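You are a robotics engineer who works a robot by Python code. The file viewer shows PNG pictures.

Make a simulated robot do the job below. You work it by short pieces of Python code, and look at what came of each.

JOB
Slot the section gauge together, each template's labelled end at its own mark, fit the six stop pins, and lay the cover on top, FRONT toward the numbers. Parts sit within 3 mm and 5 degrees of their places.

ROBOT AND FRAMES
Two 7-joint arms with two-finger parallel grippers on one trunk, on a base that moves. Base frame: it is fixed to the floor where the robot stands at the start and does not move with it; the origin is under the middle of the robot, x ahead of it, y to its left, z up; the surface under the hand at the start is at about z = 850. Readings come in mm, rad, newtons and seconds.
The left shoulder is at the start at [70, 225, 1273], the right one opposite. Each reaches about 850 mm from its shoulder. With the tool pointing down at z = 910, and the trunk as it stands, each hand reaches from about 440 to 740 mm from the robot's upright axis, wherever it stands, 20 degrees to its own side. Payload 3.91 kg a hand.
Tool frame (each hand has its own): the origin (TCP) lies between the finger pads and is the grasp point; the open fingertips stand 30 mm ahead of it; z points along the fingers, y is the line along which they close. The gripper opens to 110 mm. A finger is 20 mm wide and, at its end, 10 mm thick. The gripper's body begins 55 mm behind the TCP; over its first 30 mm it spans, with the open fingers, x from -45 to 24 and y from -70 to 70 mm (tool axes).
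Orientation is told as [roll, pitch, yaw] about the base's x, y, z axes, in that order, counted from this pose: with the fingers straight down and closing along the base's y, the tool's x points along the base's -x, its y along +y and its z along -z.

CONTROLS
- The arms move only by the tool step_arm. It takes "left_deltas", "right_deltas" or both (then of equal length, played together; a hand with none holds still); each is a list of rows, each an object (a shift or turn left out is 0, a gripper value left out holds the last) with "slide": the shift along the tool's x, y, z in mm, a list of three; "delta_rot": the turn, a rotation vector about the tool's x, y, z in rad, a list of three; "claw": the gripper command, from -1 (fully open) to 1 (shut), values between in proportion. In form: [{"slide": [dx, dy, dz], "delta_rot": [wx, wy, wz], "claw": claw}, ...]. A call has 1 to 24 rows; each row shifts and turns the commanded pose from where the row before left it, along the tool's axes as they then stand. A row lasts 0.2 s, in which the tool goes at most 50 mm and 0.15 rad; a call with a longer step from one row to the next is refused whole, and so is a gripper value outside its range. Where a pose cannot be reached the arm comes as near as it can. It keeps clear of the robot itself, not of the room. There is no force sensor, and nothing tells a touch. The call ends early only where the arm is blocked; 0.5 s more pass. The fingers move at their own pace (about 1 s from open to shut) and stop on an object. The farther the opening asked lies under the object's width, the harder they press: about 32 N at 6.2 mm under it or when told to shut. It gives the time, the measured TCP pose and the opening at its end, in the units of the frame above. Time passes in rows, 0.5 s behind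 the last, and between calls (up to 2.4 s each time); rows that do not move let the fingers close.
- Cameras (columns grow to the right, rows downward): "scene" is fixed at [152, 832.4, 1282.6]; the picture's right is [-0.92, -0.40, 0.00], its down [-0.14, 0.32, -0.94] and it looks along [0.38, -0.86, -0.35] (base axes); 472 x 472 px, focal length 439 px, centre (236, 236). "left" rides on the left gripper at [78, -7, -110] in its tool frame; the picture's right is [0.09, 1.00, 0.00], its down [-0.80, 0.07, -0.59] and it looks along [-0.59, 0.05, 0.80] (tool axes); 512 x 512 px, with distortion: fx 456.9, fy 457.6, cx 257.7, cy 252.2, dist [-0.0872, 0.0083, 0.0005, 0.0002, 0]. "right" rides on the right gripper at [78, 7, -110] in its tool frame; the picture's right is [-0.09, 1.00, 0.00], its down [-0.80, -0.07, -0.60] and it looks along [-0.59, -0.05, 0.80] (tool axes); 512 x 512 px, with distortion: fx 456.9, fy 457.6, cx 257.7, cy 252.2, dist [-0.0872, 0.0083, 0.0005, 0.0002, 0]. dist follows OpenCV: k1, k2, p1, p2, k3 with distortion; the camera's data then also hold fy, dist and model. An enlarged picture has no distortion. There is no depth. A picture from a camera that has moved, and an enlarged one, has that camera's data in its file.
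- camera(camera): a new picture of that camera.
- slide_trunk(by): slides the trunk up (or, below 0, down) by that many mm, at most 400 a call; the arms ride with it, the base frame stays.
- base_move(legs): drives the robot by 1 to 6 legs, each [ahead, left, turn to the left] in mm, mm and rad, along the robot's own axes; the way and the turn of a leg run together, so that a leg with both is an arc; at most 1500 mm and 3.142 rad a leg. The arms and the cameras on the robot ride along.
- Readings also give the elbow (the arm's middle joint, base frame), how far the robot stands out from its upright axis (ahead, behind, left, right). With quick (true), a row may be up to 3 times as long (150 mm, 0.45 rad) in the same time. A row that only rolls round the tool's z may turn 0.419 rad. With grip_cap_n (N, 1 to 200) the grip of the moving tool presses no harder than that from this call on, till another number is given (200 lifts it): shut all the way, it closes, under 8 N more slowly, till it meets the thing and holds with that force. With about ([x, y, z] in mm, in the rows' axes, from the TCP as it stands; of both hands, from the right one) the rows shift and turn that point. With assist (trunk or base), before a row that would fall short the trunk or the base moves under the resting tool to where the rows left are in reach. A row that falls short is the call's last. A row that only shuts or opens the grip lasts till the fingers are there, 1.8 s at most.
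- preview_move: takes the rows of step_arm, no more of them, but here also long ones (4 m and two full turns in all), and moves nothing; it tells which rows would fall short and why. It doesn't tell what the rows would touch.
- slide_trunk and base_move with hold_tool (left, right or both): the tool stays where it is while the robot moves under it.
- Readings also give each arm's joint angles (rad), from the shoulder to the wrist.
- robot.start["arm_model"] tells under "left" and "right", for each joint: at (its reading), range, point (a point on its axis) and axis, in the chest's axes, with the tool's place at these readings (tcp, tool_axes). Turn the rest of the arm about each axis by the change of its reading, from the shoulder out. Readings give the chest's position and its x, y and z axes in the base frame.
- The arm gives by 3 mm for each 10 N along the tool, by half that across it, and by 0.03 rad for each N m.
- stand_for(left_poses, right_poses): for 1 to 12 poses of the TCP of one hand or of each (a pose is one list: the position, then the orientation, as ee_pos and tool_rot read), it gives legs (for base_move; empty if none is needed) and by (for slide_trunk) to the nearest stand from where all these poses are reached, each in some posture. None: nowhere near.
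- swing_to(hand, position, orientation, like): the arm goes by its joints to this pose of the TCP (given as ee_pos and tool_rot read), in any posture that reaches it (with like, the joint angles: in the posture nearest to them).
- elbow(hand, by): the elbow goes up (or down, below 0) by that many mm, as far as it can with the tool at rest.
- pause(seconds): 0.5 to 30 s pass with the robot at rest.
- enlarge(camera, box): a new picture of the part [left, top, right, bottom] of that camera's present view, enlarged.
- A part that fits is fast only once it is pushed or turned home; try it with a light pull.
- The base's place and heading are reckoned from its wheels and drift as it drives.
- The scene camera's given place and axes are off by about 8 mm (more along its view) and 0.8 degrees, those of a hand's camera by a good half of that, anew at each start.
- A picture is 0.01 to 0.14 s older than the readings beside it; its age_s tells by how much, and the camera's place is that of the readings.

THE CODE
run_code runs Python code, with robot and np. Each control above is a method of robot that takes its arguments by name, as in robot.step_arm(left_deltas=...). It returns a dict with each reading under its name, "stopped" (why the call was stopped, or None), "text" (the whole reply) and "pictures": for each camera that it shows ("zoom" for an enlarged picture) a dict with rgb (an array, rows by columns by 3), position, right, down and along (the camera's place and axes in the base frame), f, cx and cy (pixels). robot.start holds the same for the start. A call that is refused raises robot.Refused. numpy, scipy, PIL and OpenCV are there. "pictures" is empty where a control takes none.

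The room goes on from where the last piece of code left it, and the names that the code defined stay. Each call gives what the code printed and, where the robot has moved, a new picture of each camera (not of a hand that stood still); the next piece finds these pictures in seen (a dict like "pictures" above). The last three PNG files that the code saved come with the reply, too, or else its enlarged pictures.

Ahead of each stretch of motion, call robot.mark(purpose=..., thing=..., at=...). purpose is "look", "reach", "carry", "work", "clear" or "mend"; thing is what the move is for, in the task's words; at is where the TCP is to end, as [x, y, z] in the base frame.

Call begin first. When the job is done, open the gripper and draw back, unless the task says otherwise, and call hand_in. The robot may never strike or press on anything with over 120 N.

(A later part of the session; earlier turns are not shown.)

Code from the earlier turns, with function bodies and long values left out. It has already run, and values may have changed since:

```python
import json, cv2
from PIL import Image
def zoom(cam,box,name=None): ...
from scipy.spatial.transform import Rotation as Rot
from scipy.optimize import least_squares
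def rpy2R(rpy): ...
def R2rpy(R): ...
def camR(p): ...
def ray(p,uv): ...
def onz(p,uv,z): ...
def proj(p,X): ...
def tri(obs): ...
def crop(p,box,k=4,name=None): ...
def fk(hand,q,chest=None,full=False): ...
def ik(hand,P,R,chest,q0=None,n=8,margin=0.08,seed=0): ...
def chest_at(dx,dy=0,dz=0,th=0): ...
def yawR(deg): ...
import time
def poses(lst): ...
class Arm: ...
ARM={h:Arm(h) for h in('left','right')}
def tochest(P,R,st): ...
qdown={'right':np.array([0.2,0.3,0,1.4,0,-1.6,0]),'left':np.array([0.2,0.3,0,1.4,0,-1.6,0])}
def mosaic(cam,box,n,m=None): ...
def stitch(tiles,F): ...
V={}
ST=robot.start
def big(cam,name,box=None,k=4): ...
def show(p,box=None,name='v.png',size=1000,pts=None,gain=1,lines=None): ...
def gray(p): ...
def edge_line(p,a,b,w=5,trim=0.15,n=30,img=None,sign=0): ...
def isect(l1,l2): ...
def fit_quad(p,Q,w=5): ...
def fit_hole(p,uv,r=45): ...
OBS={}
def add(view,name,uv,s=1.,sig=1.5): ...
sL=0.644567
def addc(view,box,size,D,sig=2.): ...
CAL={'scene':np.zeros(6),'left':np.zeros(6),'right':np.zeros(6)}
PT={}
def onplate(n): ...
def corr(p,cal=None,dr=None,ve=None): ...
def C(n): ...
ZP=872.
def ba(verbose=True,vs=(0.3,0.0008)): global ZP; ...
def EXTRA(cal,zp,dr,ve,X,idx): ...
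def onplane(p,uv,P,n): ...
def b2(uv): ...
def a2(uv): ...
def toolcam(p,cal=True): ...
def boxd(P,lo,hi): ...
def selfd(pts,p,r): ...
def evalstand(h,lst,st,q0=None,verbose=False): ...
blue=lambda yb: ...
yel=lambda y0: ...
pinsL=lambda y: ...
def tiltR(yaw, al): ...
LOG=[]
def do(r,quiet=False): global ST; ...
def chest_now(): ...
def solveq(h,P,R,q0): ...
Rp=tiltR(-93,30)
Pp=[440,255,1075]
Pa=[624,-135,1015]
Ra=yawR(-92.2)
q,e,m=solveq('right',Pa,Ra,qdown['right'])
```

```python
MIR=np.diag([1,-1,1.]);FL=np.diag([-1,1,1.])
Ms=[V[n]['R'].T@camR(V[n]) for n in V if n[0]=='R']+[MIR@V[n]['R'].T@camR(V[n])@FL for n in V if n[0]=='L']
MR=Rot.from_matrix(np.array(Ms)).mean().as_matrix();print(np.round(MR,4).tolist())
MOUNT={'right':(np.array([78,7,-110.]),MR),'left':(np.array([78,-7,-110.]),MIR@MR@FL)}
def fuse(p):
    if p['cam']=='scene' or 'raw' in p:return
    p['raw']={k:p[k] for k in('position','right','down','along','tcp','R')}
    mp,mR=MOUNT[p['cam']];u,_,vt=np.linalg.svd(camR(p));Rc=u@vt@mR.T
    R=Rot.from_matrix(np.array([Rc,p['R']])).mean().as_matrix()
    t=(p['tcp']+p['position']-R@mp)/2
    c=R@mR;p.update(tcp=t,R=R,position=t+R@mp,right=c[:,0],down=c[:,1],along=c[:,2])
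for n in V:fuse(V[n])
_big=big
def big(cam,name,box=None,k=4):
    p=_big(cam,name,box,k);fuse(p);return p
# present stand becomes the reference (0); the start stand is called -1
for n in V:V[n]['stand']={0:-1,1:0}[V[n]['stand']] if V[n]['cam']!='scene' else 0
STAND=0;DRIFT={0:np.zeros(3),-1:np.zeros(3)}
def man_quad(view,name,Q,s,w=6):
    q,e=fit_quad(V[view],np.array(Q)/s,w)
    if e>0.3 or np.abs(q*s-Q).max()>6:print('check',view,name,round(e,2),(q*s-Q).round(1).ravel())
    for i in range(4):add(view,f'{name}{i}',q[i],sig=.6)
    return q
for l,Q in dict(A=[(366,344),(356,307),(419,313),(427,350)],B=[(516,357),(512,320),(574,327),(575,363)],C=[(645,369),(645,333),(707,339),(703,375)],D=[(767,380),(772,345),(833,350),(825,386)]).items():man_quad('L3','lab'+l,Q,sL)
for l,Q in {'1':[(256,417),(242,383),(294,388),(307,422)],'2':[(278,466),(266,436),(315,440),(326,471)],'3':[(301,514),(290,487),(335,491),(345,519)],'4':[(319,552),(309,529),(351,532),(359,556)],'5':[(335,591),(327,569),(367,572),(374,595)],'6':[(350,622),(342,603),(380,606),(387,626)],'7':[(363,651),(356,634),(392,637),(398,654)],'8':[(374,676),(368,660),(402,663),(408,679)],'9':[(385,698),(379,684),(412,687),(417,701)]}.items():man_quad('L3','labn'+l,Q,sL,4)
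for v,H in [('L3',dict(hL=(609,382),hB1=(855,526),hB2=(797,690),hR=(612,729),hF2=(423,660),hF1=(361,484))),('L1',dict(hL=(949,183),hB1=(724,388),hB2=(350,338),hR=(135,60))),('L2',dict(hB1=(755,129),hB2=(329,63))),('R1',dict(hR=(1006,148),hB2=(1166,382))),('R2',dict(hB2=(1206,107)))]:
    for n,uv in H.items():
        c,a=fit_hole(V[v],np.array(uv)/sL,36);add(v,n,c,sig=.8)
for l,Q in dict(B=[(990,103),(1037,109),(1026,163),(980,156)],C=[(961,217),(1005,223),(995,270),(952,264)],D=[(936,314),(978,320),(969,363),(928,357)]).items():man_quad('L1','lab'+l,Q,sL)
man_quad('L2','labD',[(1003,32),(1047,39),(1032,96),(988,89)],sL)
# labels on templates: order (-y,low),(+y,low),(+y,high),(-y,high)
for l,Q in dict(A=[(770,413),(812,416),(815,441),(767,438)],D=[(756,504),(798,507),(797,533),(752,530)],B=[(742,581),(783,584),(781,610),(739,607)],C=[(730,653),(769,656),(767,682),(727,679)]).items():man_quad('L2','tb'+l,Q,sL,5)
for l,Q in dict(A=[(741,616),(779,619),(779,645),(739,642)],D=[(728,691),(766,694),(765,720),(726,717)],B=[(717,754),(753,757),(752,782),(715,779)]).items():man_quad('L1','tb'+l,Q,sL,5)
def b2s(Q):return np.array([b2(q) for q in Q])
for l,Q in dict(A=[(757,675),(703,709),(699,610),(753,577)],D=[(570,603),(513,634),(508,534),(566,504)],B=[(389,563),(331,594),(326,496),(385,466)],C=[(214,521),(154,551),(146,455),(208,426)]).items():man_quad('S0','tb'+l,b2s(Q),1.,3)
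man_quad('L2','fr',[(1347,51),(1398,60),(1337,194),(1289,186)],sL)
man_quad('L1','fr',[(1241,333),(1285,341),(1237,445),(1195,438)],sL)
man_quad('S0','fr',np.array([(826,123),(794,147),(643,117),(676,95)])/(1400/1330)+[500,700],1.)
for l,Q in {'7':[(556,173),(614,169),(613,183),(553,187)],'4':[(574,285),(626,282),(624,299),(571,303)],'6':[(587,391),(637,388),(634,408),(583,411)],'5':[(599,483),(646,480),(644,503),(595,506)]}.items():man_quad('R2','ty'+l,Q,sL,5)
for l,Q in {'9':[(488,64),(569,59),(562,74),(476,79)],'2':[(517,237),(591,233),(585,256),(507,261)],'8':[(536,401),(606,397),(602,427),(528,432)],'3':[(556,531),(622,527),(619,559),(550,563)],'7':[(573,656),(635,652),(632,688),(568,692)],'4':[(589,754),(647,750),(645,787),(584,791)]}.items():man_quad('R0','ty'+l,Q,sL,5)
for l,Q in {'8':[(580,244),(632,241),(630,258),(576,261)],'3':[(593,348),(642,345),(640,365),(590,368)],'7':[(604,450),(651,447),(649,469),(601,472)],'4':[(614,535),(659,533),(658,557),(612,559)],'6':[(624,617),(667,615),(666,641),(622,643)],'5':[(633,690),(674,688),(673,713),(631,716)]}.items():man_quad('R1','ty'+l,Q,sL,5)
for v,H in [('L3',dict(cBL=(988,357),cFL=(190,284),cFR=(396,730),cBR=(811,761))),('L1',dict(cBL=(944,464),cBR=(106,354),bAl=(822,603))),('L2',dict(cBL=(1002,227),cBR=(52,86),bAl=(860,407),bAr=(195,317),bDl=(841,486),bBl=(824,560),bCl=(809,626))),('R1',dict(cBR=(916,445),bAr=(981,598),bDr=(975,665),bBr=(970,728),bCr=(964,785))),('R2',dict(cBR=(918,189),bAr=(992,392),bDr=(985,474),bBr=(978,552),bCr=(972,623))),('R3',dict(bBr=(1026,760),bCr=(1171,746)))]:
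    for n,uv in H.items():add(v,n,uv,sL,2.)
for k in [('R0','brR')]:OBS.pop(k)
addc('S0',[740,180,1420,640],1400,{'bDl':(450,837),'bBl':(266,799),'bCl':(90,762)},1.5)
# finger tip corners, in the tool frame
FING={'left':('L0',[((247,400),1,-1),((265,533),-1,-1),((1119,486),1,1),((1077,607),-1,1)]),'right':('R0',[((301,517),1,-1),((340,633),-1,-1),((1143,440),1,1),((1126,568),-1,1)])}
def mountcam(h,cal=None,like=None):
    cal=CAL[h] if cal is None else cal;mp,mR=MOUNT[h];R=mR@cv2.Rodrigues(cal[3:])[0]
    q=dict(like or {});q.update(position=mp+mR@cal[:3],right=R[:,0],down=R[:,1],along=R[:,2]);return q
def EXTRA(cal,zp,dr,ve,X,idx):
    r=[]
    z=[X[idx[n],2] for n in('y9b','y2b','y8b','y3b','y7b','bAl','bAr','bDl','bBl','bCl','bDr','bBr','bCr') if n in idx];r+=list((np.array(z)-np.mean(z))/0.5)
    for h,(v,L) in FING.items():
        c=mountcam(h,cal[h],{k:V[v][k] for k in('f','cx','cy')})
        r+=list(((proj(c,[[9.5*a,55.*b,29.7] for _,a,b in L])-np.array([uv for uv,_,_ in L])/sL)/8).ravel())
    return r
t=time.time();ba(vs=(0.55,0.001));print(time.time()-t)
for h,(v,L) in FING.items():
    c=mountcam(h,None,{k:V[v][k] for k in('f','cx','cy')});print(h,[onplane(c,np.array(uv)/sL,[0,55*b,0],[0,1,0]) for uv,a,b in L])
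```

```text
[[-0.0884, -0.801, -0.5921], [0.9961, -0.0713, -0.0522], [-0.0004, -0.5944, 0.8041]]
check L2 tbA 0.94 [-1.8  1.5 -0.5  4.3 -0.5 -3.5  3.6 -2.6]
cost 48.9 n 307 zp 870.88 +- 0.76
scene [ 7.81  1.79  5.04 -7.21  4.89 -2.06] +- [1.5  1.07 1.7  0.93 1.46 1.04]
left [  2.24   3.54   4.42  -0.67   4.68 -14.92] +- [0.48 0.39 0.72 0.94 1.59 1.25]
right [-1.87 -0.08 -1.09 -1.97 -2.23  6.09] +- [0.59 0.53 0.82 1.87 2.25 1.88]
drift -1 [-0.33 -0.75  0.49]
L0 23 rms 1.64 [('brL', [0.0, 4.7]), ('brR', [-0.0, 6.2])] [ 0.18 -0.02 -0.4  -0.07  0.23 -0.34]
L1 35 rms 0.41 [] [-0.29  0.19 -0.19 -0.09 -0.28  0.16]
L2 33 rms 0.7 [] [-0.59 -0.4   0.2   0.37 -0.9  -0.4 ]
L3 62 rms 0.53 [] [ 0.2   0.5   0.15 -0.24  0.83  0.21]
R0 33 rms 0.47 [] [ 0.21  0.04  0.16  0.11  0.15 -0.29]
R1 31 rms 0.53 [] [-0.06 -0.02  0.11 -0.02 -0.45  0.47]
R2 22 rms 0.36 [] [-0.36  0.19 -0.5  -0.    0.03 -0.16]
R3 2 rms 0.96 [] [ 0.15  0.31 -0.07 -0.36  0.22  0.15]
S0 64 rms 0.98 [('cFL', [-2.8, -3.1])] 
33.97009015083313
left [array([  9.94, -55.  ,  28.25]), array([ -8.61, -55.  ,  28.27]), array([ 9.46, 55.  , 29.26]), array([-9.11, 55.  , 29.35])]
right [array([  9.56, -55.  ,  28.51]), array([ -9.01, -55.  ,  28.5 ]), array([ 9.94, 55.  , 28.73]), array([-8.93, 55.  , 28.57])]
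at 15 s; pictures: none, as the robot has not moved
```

```python
for k in[('L0','brL'),('L0','brR'),('S0','cFL')]+[('L2',f'tbA{i}') for i in range(4)]:OBS.pop(k,None)
def cen(n):return np.mean([PT[f'{n}{i}'] for i in range(4)],0)
def plateframe():
    global PO,PR,PYAW
    a=cen('labD')-cen('labA');b=PT['hL']-PT['hR'];c=cen('labn1')-cen('labn9')
    ang=[np.arctan2(a[1],a[0]),np.arctan2(-b[0],b[1]),np.arctan2(-c[0],c[1])];print(np.degrees(ang))
    PYAW=np.mean(ang[1:]);PR=Rot.from_euler('z',PYAW).as_matrix();PO=np.mean([PT[n] for n in('hL','hR','hB1','hB2','hF1','hF2')],0);PO[2]=ZP
plateframe()
def toP(X):return (np.array(X)-PO)@PR
def frP(X):return np.array(X)@PR.T+PO
print(PO)
for n in('hL','hR','hB1','hB2','hF1','hF2','cBL','cFL','cBR','cFR','bAl','bAr','bDl','bDr','bBl','bBr','bCl','bCr'):print(n,toP(PT[n]))
for n in['labA','labB','labC','labD']+['labn%d'%i for i in range(1,10)]+['tbA','tbD','tbB','tbC']+['ty%d'%i for i in(8,3,7,4,6,5)]:print(n,toP(cen(n)),np.linalg.norm(PT[n+'0']-PT[n+'1']).round(2),np.linalg.norm(PT[n+'1']-PT[n+'2']).round(2))
def ortho(p,O,ex,ey,xr,yr,ppm=10,gain=1,grid=5):
    xs=np.arange(xr[0],xr[1],1/ppm);ys=np.arange(yr[1],yr[0],-1/ppm)
    X=np.array(O)+xs[None,:,None]*np.array(ex)+ys[:,None,None]*np.array(ey)
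    uv=proj(p,X.reshape(-1,3)).reshape(len(ys),len(xs),2).astype(np.float32)
    im=cv2.remap(p['rgb'],uv[...,0],uv[...,1],cv2.INTER_CUBIC)
    if gain!=1:im=(255*(im/255.)**(1/gain)).astype(np.uint8)
    if grid:
        for x in np.arange(np.ceil(xr[0]/grid)*grid,xr[1],grid):
            u=int(round((x-xr[0])*ppm));cv2.line(im,(u,0),(u,6),(255,255,0),1)
            if x%(2*grid)==0:cv2.putText(im,'%d'%x,(u-10,18),0,0.38,(255,255,0),1)
        for y in np.arange(np.ceil(yr[0]/grid)*grid,yr[1],grid):
            v=int(round((yr[1]-y)*ppm));cv2.line(im,(0,v),(6,v),(255,255,0),1)
            if y%(2*grid)==0:cv2.putText(im,'%d'%y,(8,v+4),0,0.38,(255,255,0),1)
    return im
def save(ims,name,axis=0):
    m=max(i.shape[1-axis] for i in ims)
    ims=[np.pad(i,((0,4),(0,m-i.shape[1]),(0,0)) if axis==0 else ((0,m-i.shape[0]),(0,4),(0,0))) for i in ims]
    Image.fromarray(np.concatenate(ims,axis)).save(name)
ex,ey,ez=PR.T
save([ortho(C(v),frP([0,0,14]),ex,ey,(-80,90),yr,8,1.3) for v,yr in[('L0',(135,170)),('L3',(135,170)),('R0',(-170,-135)),('L1',(-170,-135))]],'a.png')
xA=toP(PT['bAl'])[0]
save([ortho(C(v),frP([xA,0,0]),ey,ez,(-170,170),(-20,65),4,1.5) for v in('L2','S0','R2')],'b.png')
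```

```text
[-1.82 -1.88 -1.93]
[ 401.18 -126.67  870.88]
hL [ -0.07 164.68  -0.04]
hR [   0.1  -164.53    0.04]
hB1 [101.52  85.25  -0.01]
hB2 [101.56 -84.97  -0.01]
hF1 [-101.55   84.93    0.  ]
hF2 [-101.55  -85.37    0.02]
cBL [124.65 195.51  -0.04]
cFL [-135.07  194.76   -0.06]
cBR [ 124.95 -194.76    0.  ]
cFR [-134.78 -195.22   -0.  ]
bAl [217.49 155.57 -13.09]
bAr [ 217.97 -154.81  -13.29]
bDl [259.33 155.23 -13.12]
bDr [ 259.18 -154.96  -12.98]
bBl [301.86 155.18 -13.15]
bBr [ 301.71 -154.95  -12.85]
bCl [343.39 155.33 -13.15]
bCr [ 343.98 -154.59  -13.28]
labA [-72.07 183.01   0.31] 18.06 20.07
labB [-22.05 183.12   0.32] 18.08 20.07
labC [ 21.95 183.17   0.31] 18.1 20.09
labD [ 63.97 183.23   0.31] 18.09 20.09
labn1 [-123.19  135.73    0.3 ] 20.18 18.13
labn2 [-123.2   103.64    0.3 ] 20.22 18.12
labn3 [-123.22   67.52    0.3 ] 20.23 18.17
labn4 [-123.22   35.41    0.3 ] 20.26 18.15
labn5 [-123.24   -0.72    0.3 ] 20.32 18.16
labn6 [-123.26  -34.88    0.3 ] 20.32 18.19
labn7 [-123.28  -69.07    0.3 ] 20.39 18.19
labn8 [-123.28 -101.22    0.3 ] 20.27 18.2
labn9 [-123.32 -133.4     0.3 ] 20.36 18.23
tbA [217.28 120.3   21.22] 20.11 20.12
tbD [259.29 120.33  29.55] 19.98 20.06
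tbB [301.32 120.33  30.32] 20.07 20.12
tbC [343.34 120.34  32.55] 20.13 20.11
ty8 [  18.35 -322.99   40.78] 19.95 20.34
ty3 [  60.37 -322.97   38.56] 20.0 20.07
ty7 [ 102.32 -322.91   44.74] 20.0 19.82
ty4 [ 144.25 -322.87   43.5 ] 19.96 19.89
ty6 [ 186.1  -322.81   47.05] 19.96 20.06
ty5 [ 228.03 -322.79   46.78] 19.99 20.05
at 15 s; pictures: a.png, b.png
```

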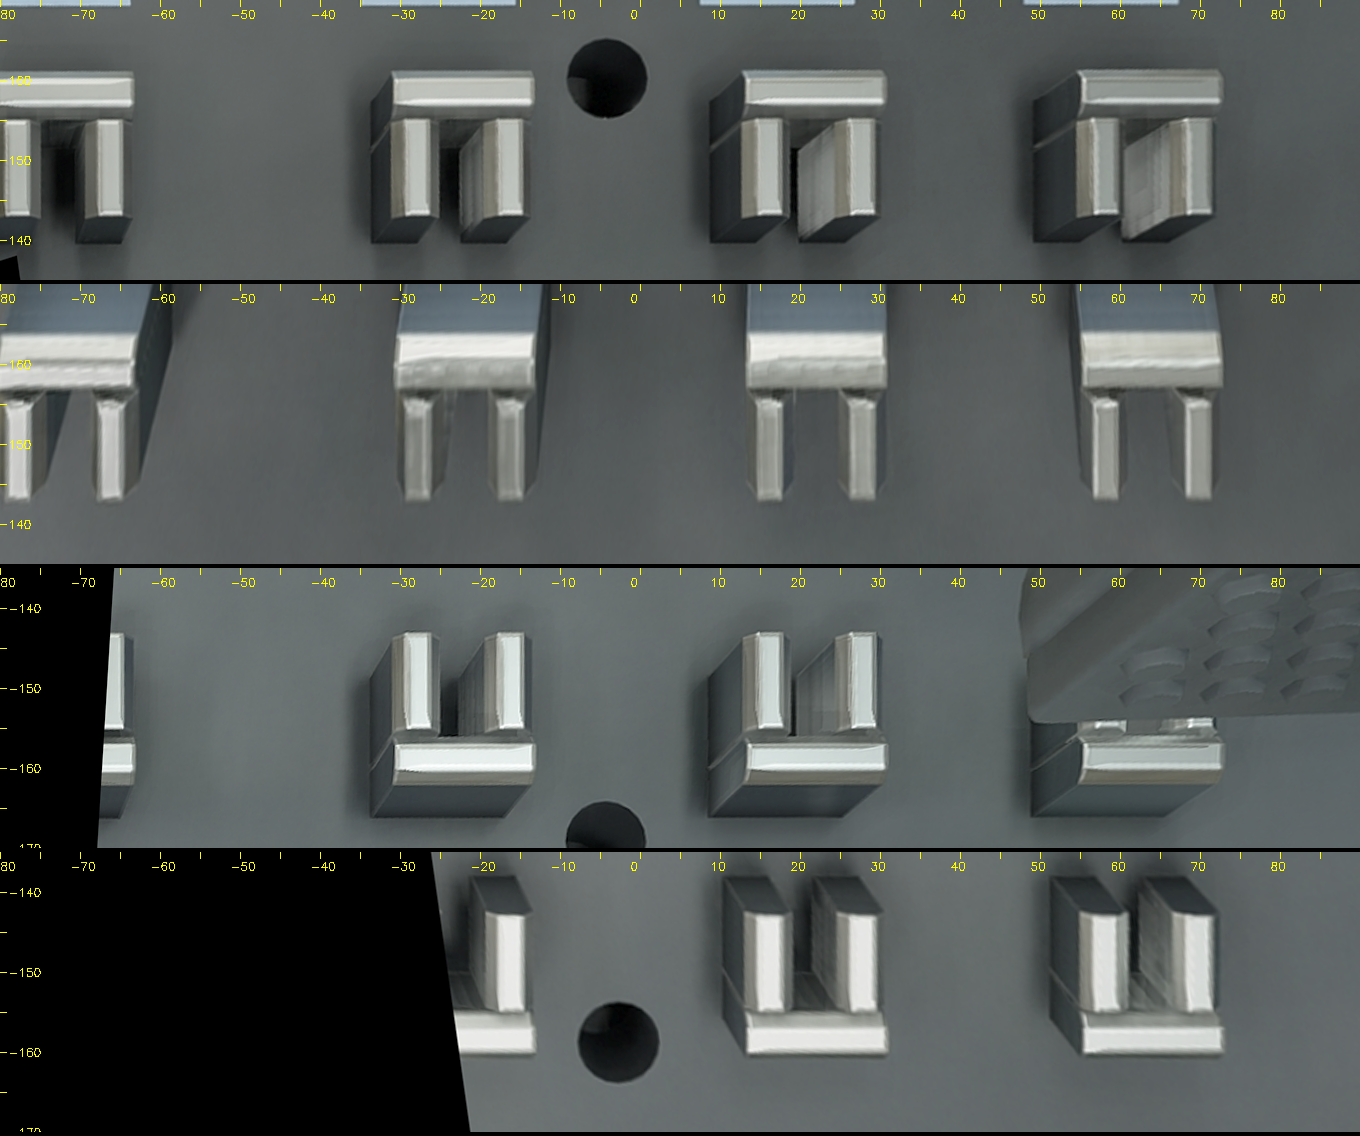

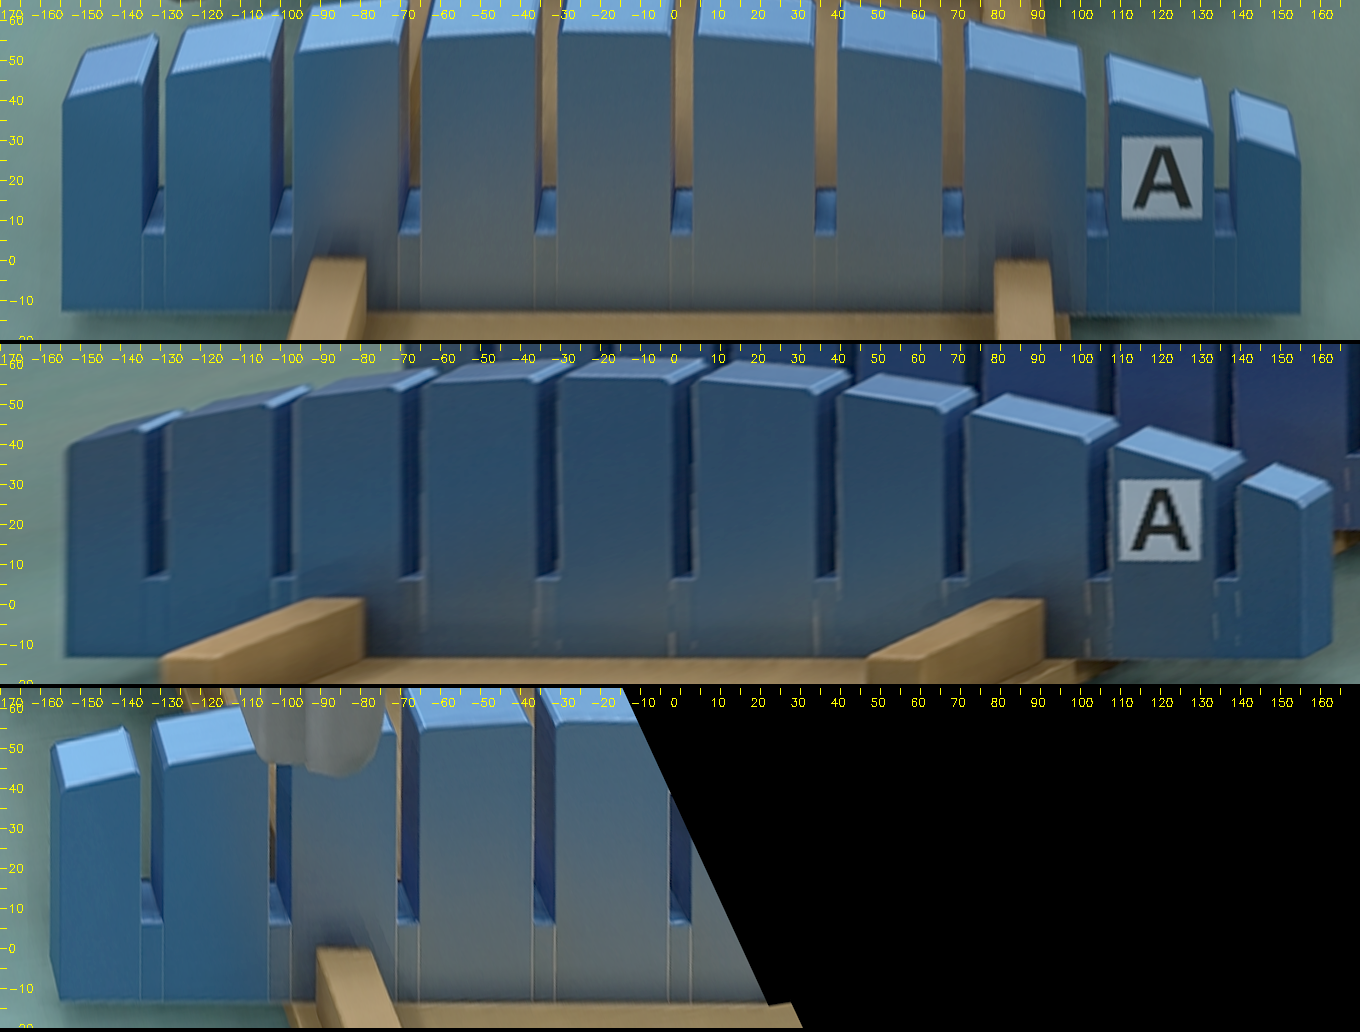

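```python
BX=dict(A=-72.,B=-22.,C=22.,D=64.);SY=dict(zip(range(1,10),[136.,104,68,36,0,-34,-68,-100,-132]))
NOM=dict(hL=[0,164.5,0],hR=[0,-164.5,0],hB1=[101.5,85,0],hB2=[101.5,-85,0],hF1=[-101.5,85,0],hF2=[-101.5,-85,0])
for l,x in BX.items():
    for i,(a,b) in enumerate([(-1,-1),(-1,1),(1,1),(1,-1)]):NOM[f'lab{l}{i}']=[x+10.02*a,183+9.02*b,1]
for k,y in SY.items():
    for i,(a,b) in enumerate([(-1,-1),(-1,1),(1,1),(1,-1)]):NOM[f'labn{k}{i}']=[-123+9.02*a,y+10.02*b,1]
def pnp(p,obs,X,x0=np.zeros(6),prior=None):
    def f(x):
        q=dict(p);R=camR(p)@cv2.Rodrigues(x[3:]*1e-3)[0];q.update(position=p['position']+x[:3],right=R[:,0],down=R[:,1],along=R[:,2])
        return q
    def g(x):
        r=(proj(f(x),X)-obs).ravel()/0.4
        return r if prior is None else np.r_[r,x/prior]
    o=least_squares(g,x0,loss='soft_l1');return f(o.x),o.x,proj(f(o.x),X)-obs
for zl in(0,0.3,0.6,0.9):
    out=[]
    for v in('L3','L1','S0'):
        ns=[n for n in NOM if (v,n) in OBS];X=frP([np.array(NOM[n])*[1,1,zl] for n in ns]);uv=np.array([OBS[(v,n)][0] for n in ns])
        q,x,e=pnp(C(v),uv,X);out.append((v,np.sqrt((e**2).mean()).round(3),x.round(2).tolist()))
        if zl==0.3 and v=='L3':print({n:e[i].round(1).tolist() for i,n in enumerate(ns) if n[0]=='h' or n[-1]=='0'})
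    print(zl,out)
save([ortho(C('R3'),frP([0,0,57]),ey,-ex,(-70,30),(-235,-205),13,1.2),ortho(C('R3'),frP([0,0,65]),ey,-ex,(-70,30),(-275,-250),13,1.2)],'a.png')
ims=[]
for v,k in(('R2','5'),('R1','7'),('R0','8')):
    c=toP(cen('ty'+k));ims.append(ortho(C(v),frP([c[0],0,0]),ey,ez,(-475,-265),(-20,85),6,1.5))
save(ims[:2],'b.png')
```

```text
0 [('L3', np.float64(0.288), [-0.45, -0.39, 0.08, 0.86, 0.71, 1.99]), ('L1', np.float64(0.137), [-0.58, 0.42, -0.54, -1.06, -1.13, -0.21]), ('S0', np.float64(0.252), [1.04, 0.03, -1.12, 0.66, 1.06, -0.64])]
{'hL': [0.1, 0.5], 'hR': [0.2, 0.1], 'hB1': [0.2, 0.4], 'hB2': [-0.0, 0.1], 'hF1': [-0.1, 0.3], 'hF2': [0.1, 0.2], 'labA0': [-0.0, -0.1], 'labB0': [-0.0, -0.1], 'labC0': [0.0, -0.3], 'labD0': [0.0, -0.2], 'labn10': [0.1, -0.1], 'labn20': [0.1, -0.1], 'labn30': [0.0, -0.1], 'labn40': [0.1, -0.1], 'labn50': [-0.0, -0.2], 'labn60': [0.1, -0.1], 'labn70': [0.0, -0.2], 'labn80': [0.0, -0.1], 'labn90': [0.1, -0.1]}
0.3 [('L3', np.float64(0.15), [-0.36, -0.45, 0.41, 1.06, 0.58, 1.72]), ('L1', np.float64(0.104), [-0.17, -0.38, -0.23, -0.41, 0.17, 0.58]), ('S0', np.float64(0.117), [0.97, -0.41, -0.15, -0.16, 0.86, -0.05])]
0.6 [('L3', np.float64(0.162), [-0.19, -0.56, 0.74, 1.41, 0.32, 1.19]), ('L1', np.float64(0.106), [0.28, -1.19, 0.09, 0.31, 1.51, 1.4]), ('S0', np.float64(0.115), [0.92, -0.85, 0.8, -0.99, 0.66, 0.53])]
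0.9 [('L3', np.float64(0.307), [-0.11, -0.61, 1.06, 1.58, 0.2, 0.93]), ('L1', np.float64(0.142), [0.69, -1.96, 0.4, 0.97, 2.78, 2.18]), ('S0', np.float64(0.25), [0.92, -1.31, 1.85, -1.92, 0.51, 0.99])]
at 15 s; pictures: a.png, b.png
```

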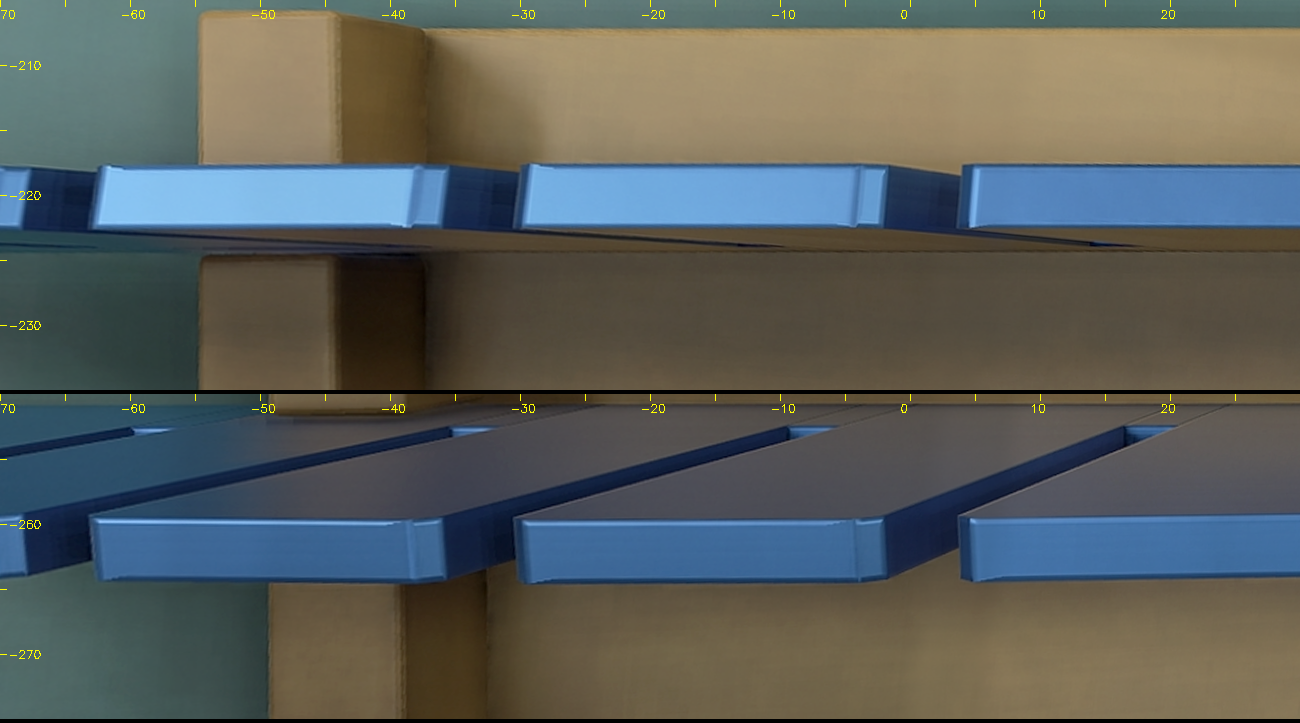

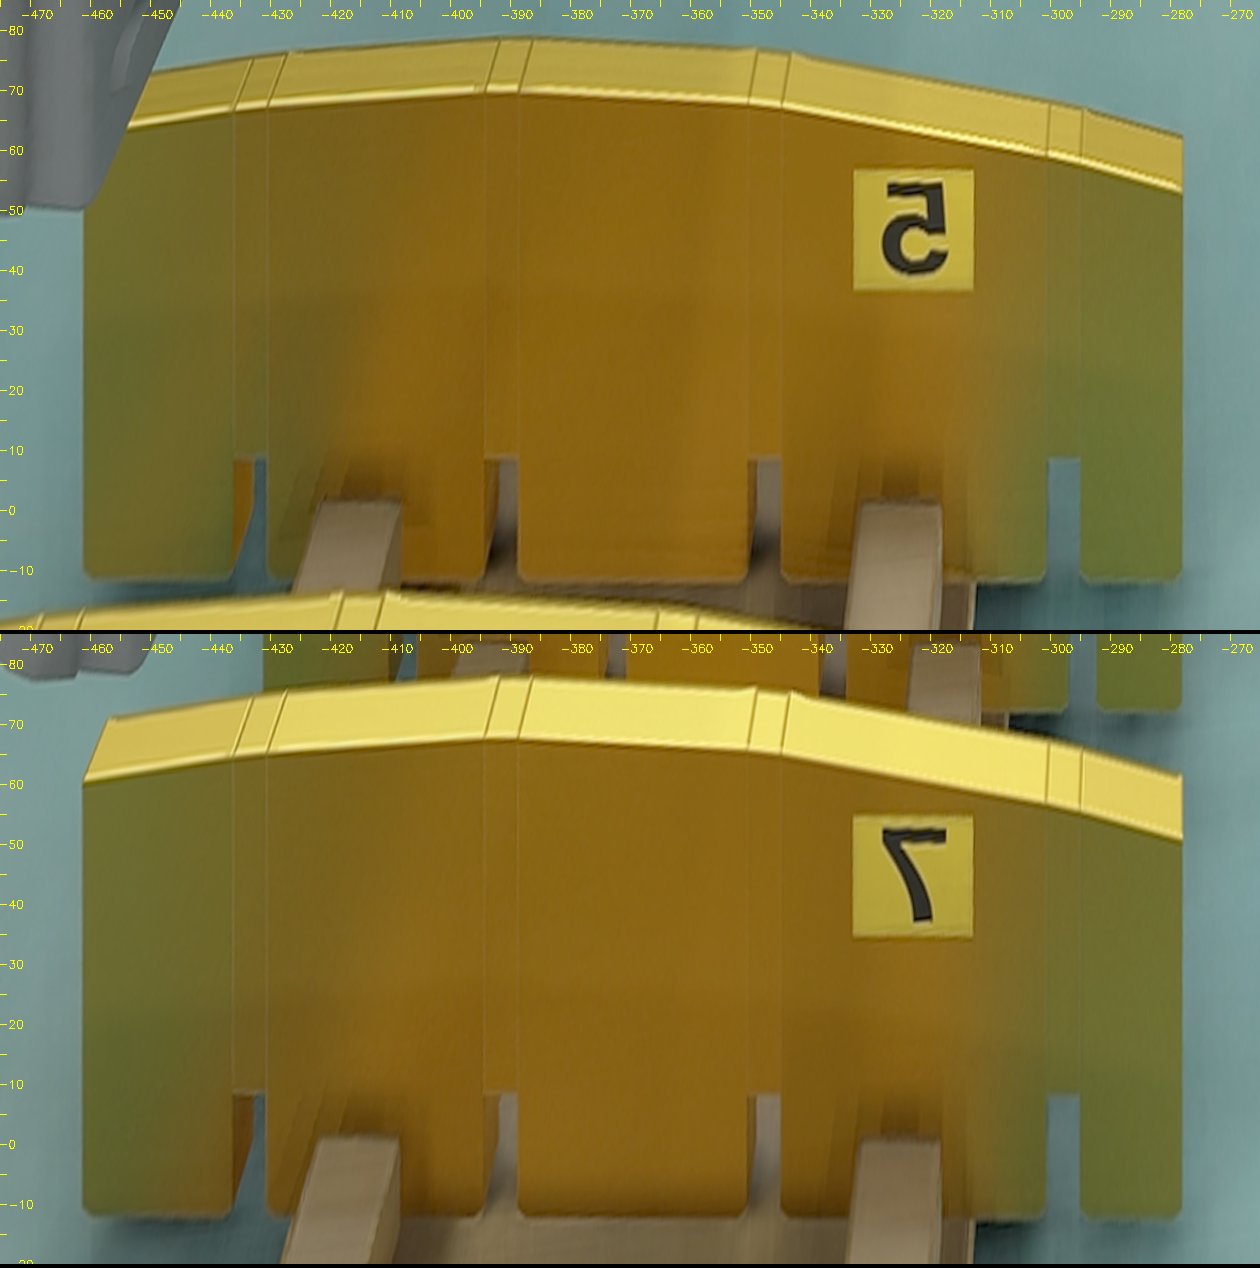

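```python
for n in NOM:NOM[n]=np.array(NOM[n],float)*[1,1,0.45]
_EX=EXTRA
def rigid2(A,B):
    a=A-A.mean(0);b=B-B.mean(0);th=np.arctan2((a[:,0]*b[:,1]-a[:,1]*b[:,0]).sum(),(a[:,:2]*b[:,:2]).sum())
    R=cv2.Rodrigues(np.array([0,0,th]))[0];return R,B.mean(0)-R@A.mean(0),th
NN=list(NOM);NA=np.array([NOM[n] for n in NN])
def EXTRA(cal,zp,dr,ve,X,idx):
    B=X[[idx[n] for n in NN]];R,t,th=rigid2(NA,B)
    r=list(((NA@R.T+t-B)/0.05).ravel())
    for a,b in(('bAl','bAr'),('bBl','bBr'),('bCl','bCr'),('bDl','bDr')):r.append((np.linalg.norm(X[idx[a]]-X[idx[b]])-310)/0.3)
    return _EX(cal,zp,dr,ve,X,idx)+r
ba(vs=(0.55,0.001))
PR,PO,PYAW=rigid2(NA,np.array([PT[n] for n in NN]));ex,ey,ez=PR.T;print(PO,np.degrees(PYAW))
for n in('bAl','bAr','bDl','bDr','bBl','bBr','bCl','bCr','y9b','y2b','y8b','y3b','y7b','y9t','y2t','y8t','y3t','y7t','y4t','y2f','y8f','y3f'):print(n,toP(PT[n]),end='; ')
print()
for n in['tbA','tbD','tbB','tbC']+['ty%d'%i for i in(8,3,7,4,6,5)]:print(n,toP(cen(n)),end='; ')
def toolpose(q,h):
    """tool pose from a corrected camera"""
    m=mountcam(h);R=camR(q)@camR(m).T;return q['position']-R@m['position'],R
P,R=toolpose(C('R3'),'right');print('\nR3 tool',P,toP(P),np.degrees(R2rpy(R)))
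# ---- path planner
CMD={'right':[np.array(Pa,float),Ra],'left':[np.array(Pp,float),Rp]}
def claw(w):return float(np.clip(1-w/55.,-1,1))
def rows_to(h,pts):
    P,R=CMD[h];rows=[]
    for Pn,Rn,c in pts:
        d={'slide':[float(x) for x in R.T@(Pn-P)],'delta_rot':[float(x) for x in Rot.from_matrix(R.T@Rn).as_rotvec()]}
        if c is not None:d['claw']=c
        rows.append(d);P,R=Pn,Rn
    return rows
def plan(h,wps,vmax=45,wmax=0.14,acc=16,v0=10,v1=6):
    """wps: dicts P,R,r (corner radius),v (speed limit up to it, mm/row),c (claw from the start of that leg)"""
    P,R=CMD[h];K=[dict(P=P,R=R)]
    for w in wps:
        w=dict(w);w['P']=np.array(w.get('P',K[-1]['P']),float);w.setdefault('R',K[-1]['R']);K.append(w)
    n=len(K)-1;L=[max(np.linalg.norm(K[i+1]['P']-K[i]['P']),1e-6) for i in range(n)]
    def lin(u):
        i=min(int(u),n-1);t=u-i
        return K[i]['P']*(1-t)+K[i+1]['P']*t
    U=np.linspace(0,n,n*200+1);Ps=np.array([lin(u) for u in U])
    for i in range(1,n):
        r=K[i].get('r',0)
        if r>0:
            a=min(r/L[i-1],0.5 if i>1 else 1);b=min(r/L[i],0.5 if i<n-1 else 1);A=lin(i-a);B=lin(i+b);m=(U>i-a)&(U<i+b)
            t=np.where(U[m]<i,(U[m]-i+a)/a/2,0.5+(U[m]-i)/b/2)[:,None];Ps[m]=(1-t)**2*A+2*t*(1-t)*K[i]['P']+t*t*B
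    seg=np.minimum(U.astype(int),n-1);rv=[Rot.from_matrix(K[i]['R'].T@K[i+1]['R']).as_rotvec() for i in range(n)]
    dth=np.array([np.linalg.norm(rv[i])/200 for i in seg[:-1]]);dp=np.linalg.norm(np.diff(Ps,axis=0),axis=1)
    ds=np.maximum(np.maximum(dp,dth*vmax/wmax),1e-6)
    v=np.array([K[i+1].get('v',vmax) for i in seg],float);v[0]=min(v[0],v0);v[-1]=min(v[-1],v1)
    for i in range(1,n):
        if K[i].get('r',0)==0:
            c=(K[i]['P']-K[i-1]['P'])@(K[i+1]['P']-K[i]['P'])/L[i-1]/L[i]
            if c<0.9:v[i*200]=min(v[i*200],5)
    for i in range(len(ds)):v[i+1]=min(v[i+1],np.sqrt(v[i]**2+2*acc*ds[i]))
    for i in range(len(ds)-1,-1,-1):v[i]=min(v[i],np.sqrt(v[i+1]**2+2*acc*ds[i]))
    T=np.r_[0,np.cumsum(2*ds/(v[1:]+v[:-1]))];N=max(1,int(np.ceil(T[-1]-1e-6)));out=[]
    for t in np.linspace(0,T[-1],N+1)[1:]:
        u=np.interp(t,T,U);i=min(int(u-1e-9),n-1)
        out.append((np.array([np.interp(t,T,Ps[:,k]) for k in range(3)]),K[i]['R']@Rot.from_rotvec(rv[i]*(u-i)).as_matrix(),K[i+1].get('c')))
    return out
def run(h,pts,**kw):
    while pts:
        k=len(pts) if len(pts)<=24 else int(np.ceil(len(pts)/np.ceil(len(pts)/24)))
        part,pts=pts[:k],pts[k:]
        r=do(robot.step_arm(**{h+'_deltas':rows_to(h,part)},**kw),quiet=True);CMD[h]=[part[-1][0],part[-1][1]]
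        eP=np.array(r[h+'_ee_pos'])-CMD[h][0];eR=Rot.from_matrix(rpy2R(r[h+'_tool_rot'])@CMD[h][1].T).as_rotvec()
        print(h,len(part),'rows t',r['t'],'at',toP(r[h+'_ee_pos']).round(1),'err',(eP@PR).round(1),(eR@PR*1e3).round(1),'w',r[h+'_width'],'q',np.array(r[h+'_joint angles']),'chest z',r['chest position'][2])
        if r.get('stopped'):raise RuntimeError('stopped')
    return r
def prev(h,pts):
    rows=rows_to(h,pts)
    if len(rows)>24:
        ii=np.unique(np.linspace(0,len(pts)-1,24).round().astype(int));rows=rows_to(h,[pts[i] for i in ii])
    r=robot.preview_move(**{h+'_deltas':rows});print(len(pts),r['text']);return r
def PY(deg):return PR@yawR(deg)
RB_=PY(-90)
pts=plan('right',[dict(P=frP([220.2,0,100]),R=RB_,c=claw(24)),dict(P=frP([220.2,0,52]),v=25)])
r=prev('right',pts);print([k for k in r])
r=prev('right',plan('right',[dict(P=frP([346,0,130]),R=RB_),dict(P=frP([346,0,52]))]))
r=prev('right',plan('right',[dict(P=frP([-22,0,170]),R=RB_),dict(P=frP([-72,0,110])),dict(P=frP([-72,0,65]))]))
```

```text
cost 27.9 n 473 zp 870.38 +- 0.61
scene [ 6.45  2.44  5.12 -7.38  5.96 -0.95] +- [1.37 0.99 0.86 0.87 1.33 0.9 ]
left [  2.33   3.41   4.79  -0.03   4.59 -13.24] +- [0.44 0.38 0.59 0.82 1.43 1.05]
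right [-2.05  0.01 -0.43  0.03 -1.35  7.74] +- [0.54 0.51 0.75 1.8  1.93 1.68]
drift -1 [-0.33 -0.07  0.08]
L0 21 rms 0.26 [] [ 0.21 -0.07 -0.18  0.17  0.29  0.15]
L1 35 rms 0.36 [] [-0.32  0.08  0.05 -0.4  -0.1  -0.3 ]
L2 29 rms 0.49 [] [-0.3  -0.45  0.59  0.17 -0.52 -0.49]
L3 62 rms 0.49 [] [ 0.28  0.2  -0.66  0.23  0.37  0.33]
R0 33 rms 0.38 [] [ 0.29 -0.14  0.1   0.2   0.3  -0.12]
R1 31 rms 0.5 [] [-0.17  0.05  0.11 -0.14 -0.47  0.36]
R2 22 rms 0.35 [] [-0.07  0.16 -0.38 -0.05  0.25 -0.1 ]
R3 2 rms 0.9 [] [-0.12  0.08  0.03 -0.08 -0.14  0.08]
S0 61 rms 0.64 [] 
[ 401.09 -125.48  870.24] -1.9611973569047676
bAl [217.44 155.2  -13.02]; bAr [ 217.76 -154.84  -13.3 ]; bDl [259.26 154.94 -13.01]; bDr [ 258.94 -155.05  -12.96]; bBl [301.76 154.88 -13.05]; bBr [ 301.49 -155.12  -12.79]; bCl [343.22 155.13 -13.02]; bCr [ 343.71 -154.84  -13.22]; y9b [ -65.29 -277.97  -12.87]; y2b [ -23.36 -278.03  -12.88]; y8b [  18.76 -278.07  -12.87]; y3b [  60.45 -277.85  -12.8 ]; y7b [ 102.53 -278.01  -12.85]; y9t [ -64.98 -278.2    40.36]; y2t [ -22.99 -278.52   35.76]; y8t [  18.87 -278.15   45.83]; y3t [  61.11 -278.35   43.27]; y7t [ 102.95 -278.18   49.66]; y4t [ 145.09 -278.2    48.31]; y2f [ -23.32 -461.66   45.16]; y8f [  18.92 -461.7    54.18]; y3f [  61.4  -462.14   52.43]; 
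tbA [217.17 120.02  21.37]; tbD [259.16 120.03  29.72]; tbB [301.15 120.02  30.5 ]; tbC [343.13 120.02  32.76]; ty8 [  18.45 -323.17   40.06]; ty3 [  60.51 -323.15   37.78]; ty7 [ 102.52 -323.12   43.92]; ty4 [ 144.5  -323.09   42.59]; ty6 [ 186.44 -323.03   46.01]; ty5 [ 228.44 -323.01   45.64]; 
R3 tool [ 624.59 -135.37 1014.67] [223.7   -2.24 144.43] [ -0.13   0.09 -92.21]
5 every row is in reach
['stopped', 'text', 'every row is in reach', 'pictures']
9 every row is in reach
15 every row is in reach
at 15 s; pictures: scene
```

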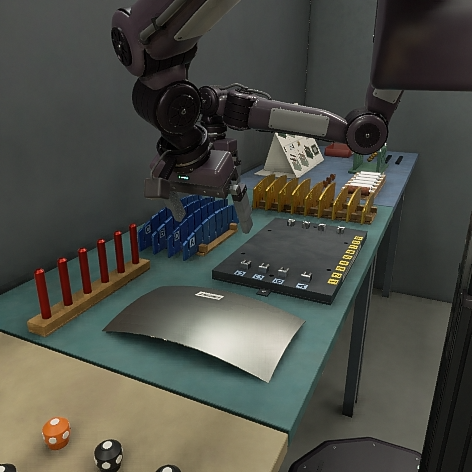

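```python
RACKB=dict(A=220.1,D=262.1,B=304.1,C=346.1);RACKY={k:-104.6+42*i for i,k in enumerate([1,9,2,8,3,7,4,6,5])}
off=np.array([0.5,-0.3,0])
robot.mark(purpose='reach',thing='template A',at=[float(x) for x in frP([220.1,0,52])])
pts=plan('right',[dict(P=frP([220.1,0,103])-off,R=RB_,c=claw(24),v=6),dict(P=frP([220.1,0,52])-off,v=20)],v0=4)
r=run('right',pts)
big('right','R4');show(V['R4'],name='a.png',size=1100)
```

```text
right 11 rows t 18.0 at [218.   -0.6  50.7] err [-1.6 -0.8 -1.3] [ 1. -1. -3.] w 23.7 q [ 0.23 -0.07 -0.25  1.31  0.38 -1.54  1.49] chest z 1427.6
at 18 s; pictures: scene, right, a.png
```

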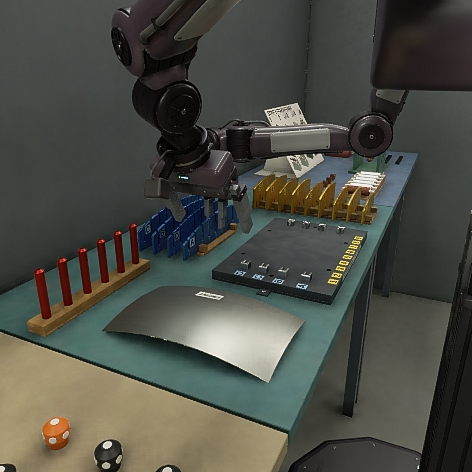

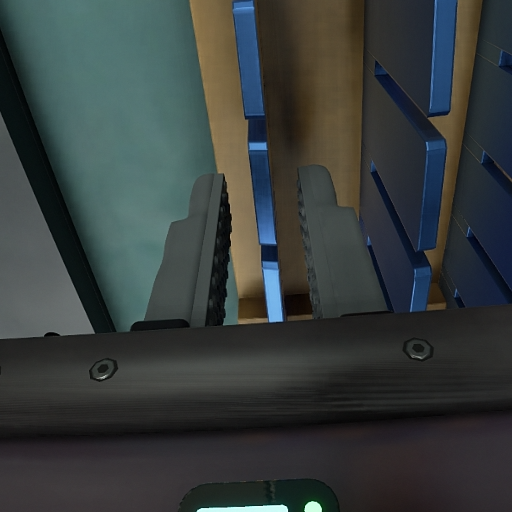

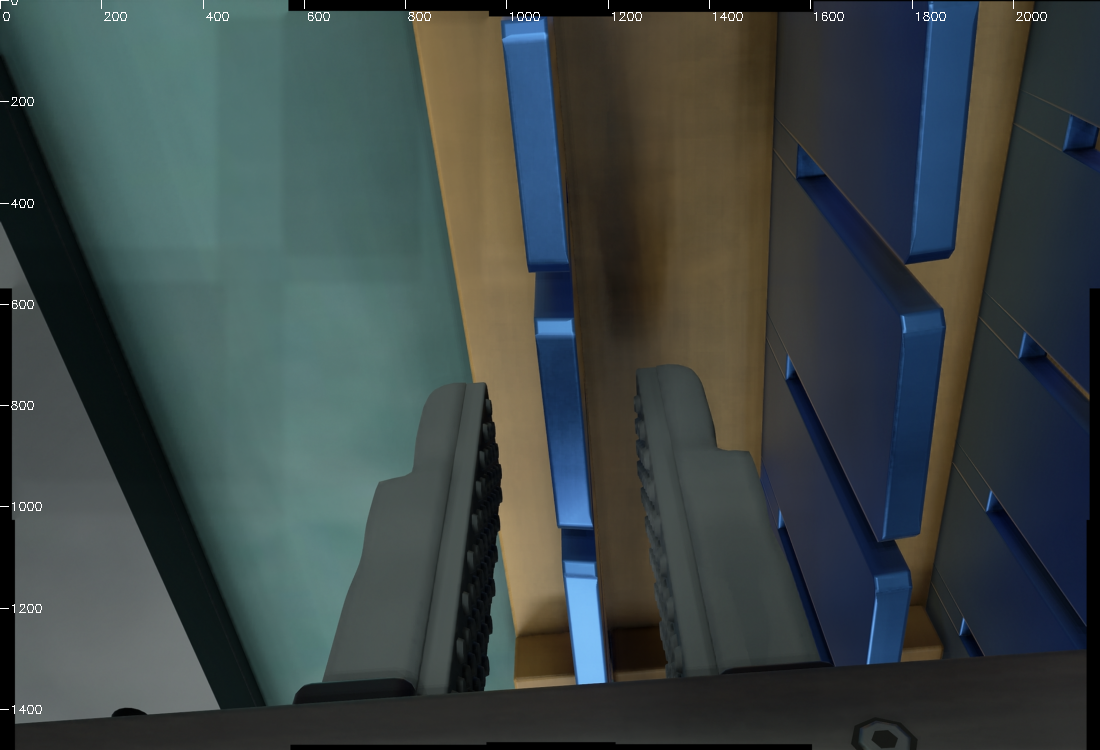

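```python
from matplotlib.path import Path as MPath
```

```text
Traceback (most recent call last):
  File "code27", line 2, in <module>
    from matplotlib.path import Path as MPath
ModuleNotFoundError: No module named 'matplotlib'
at 18 s; pictures: none, as the robot has not moved
```

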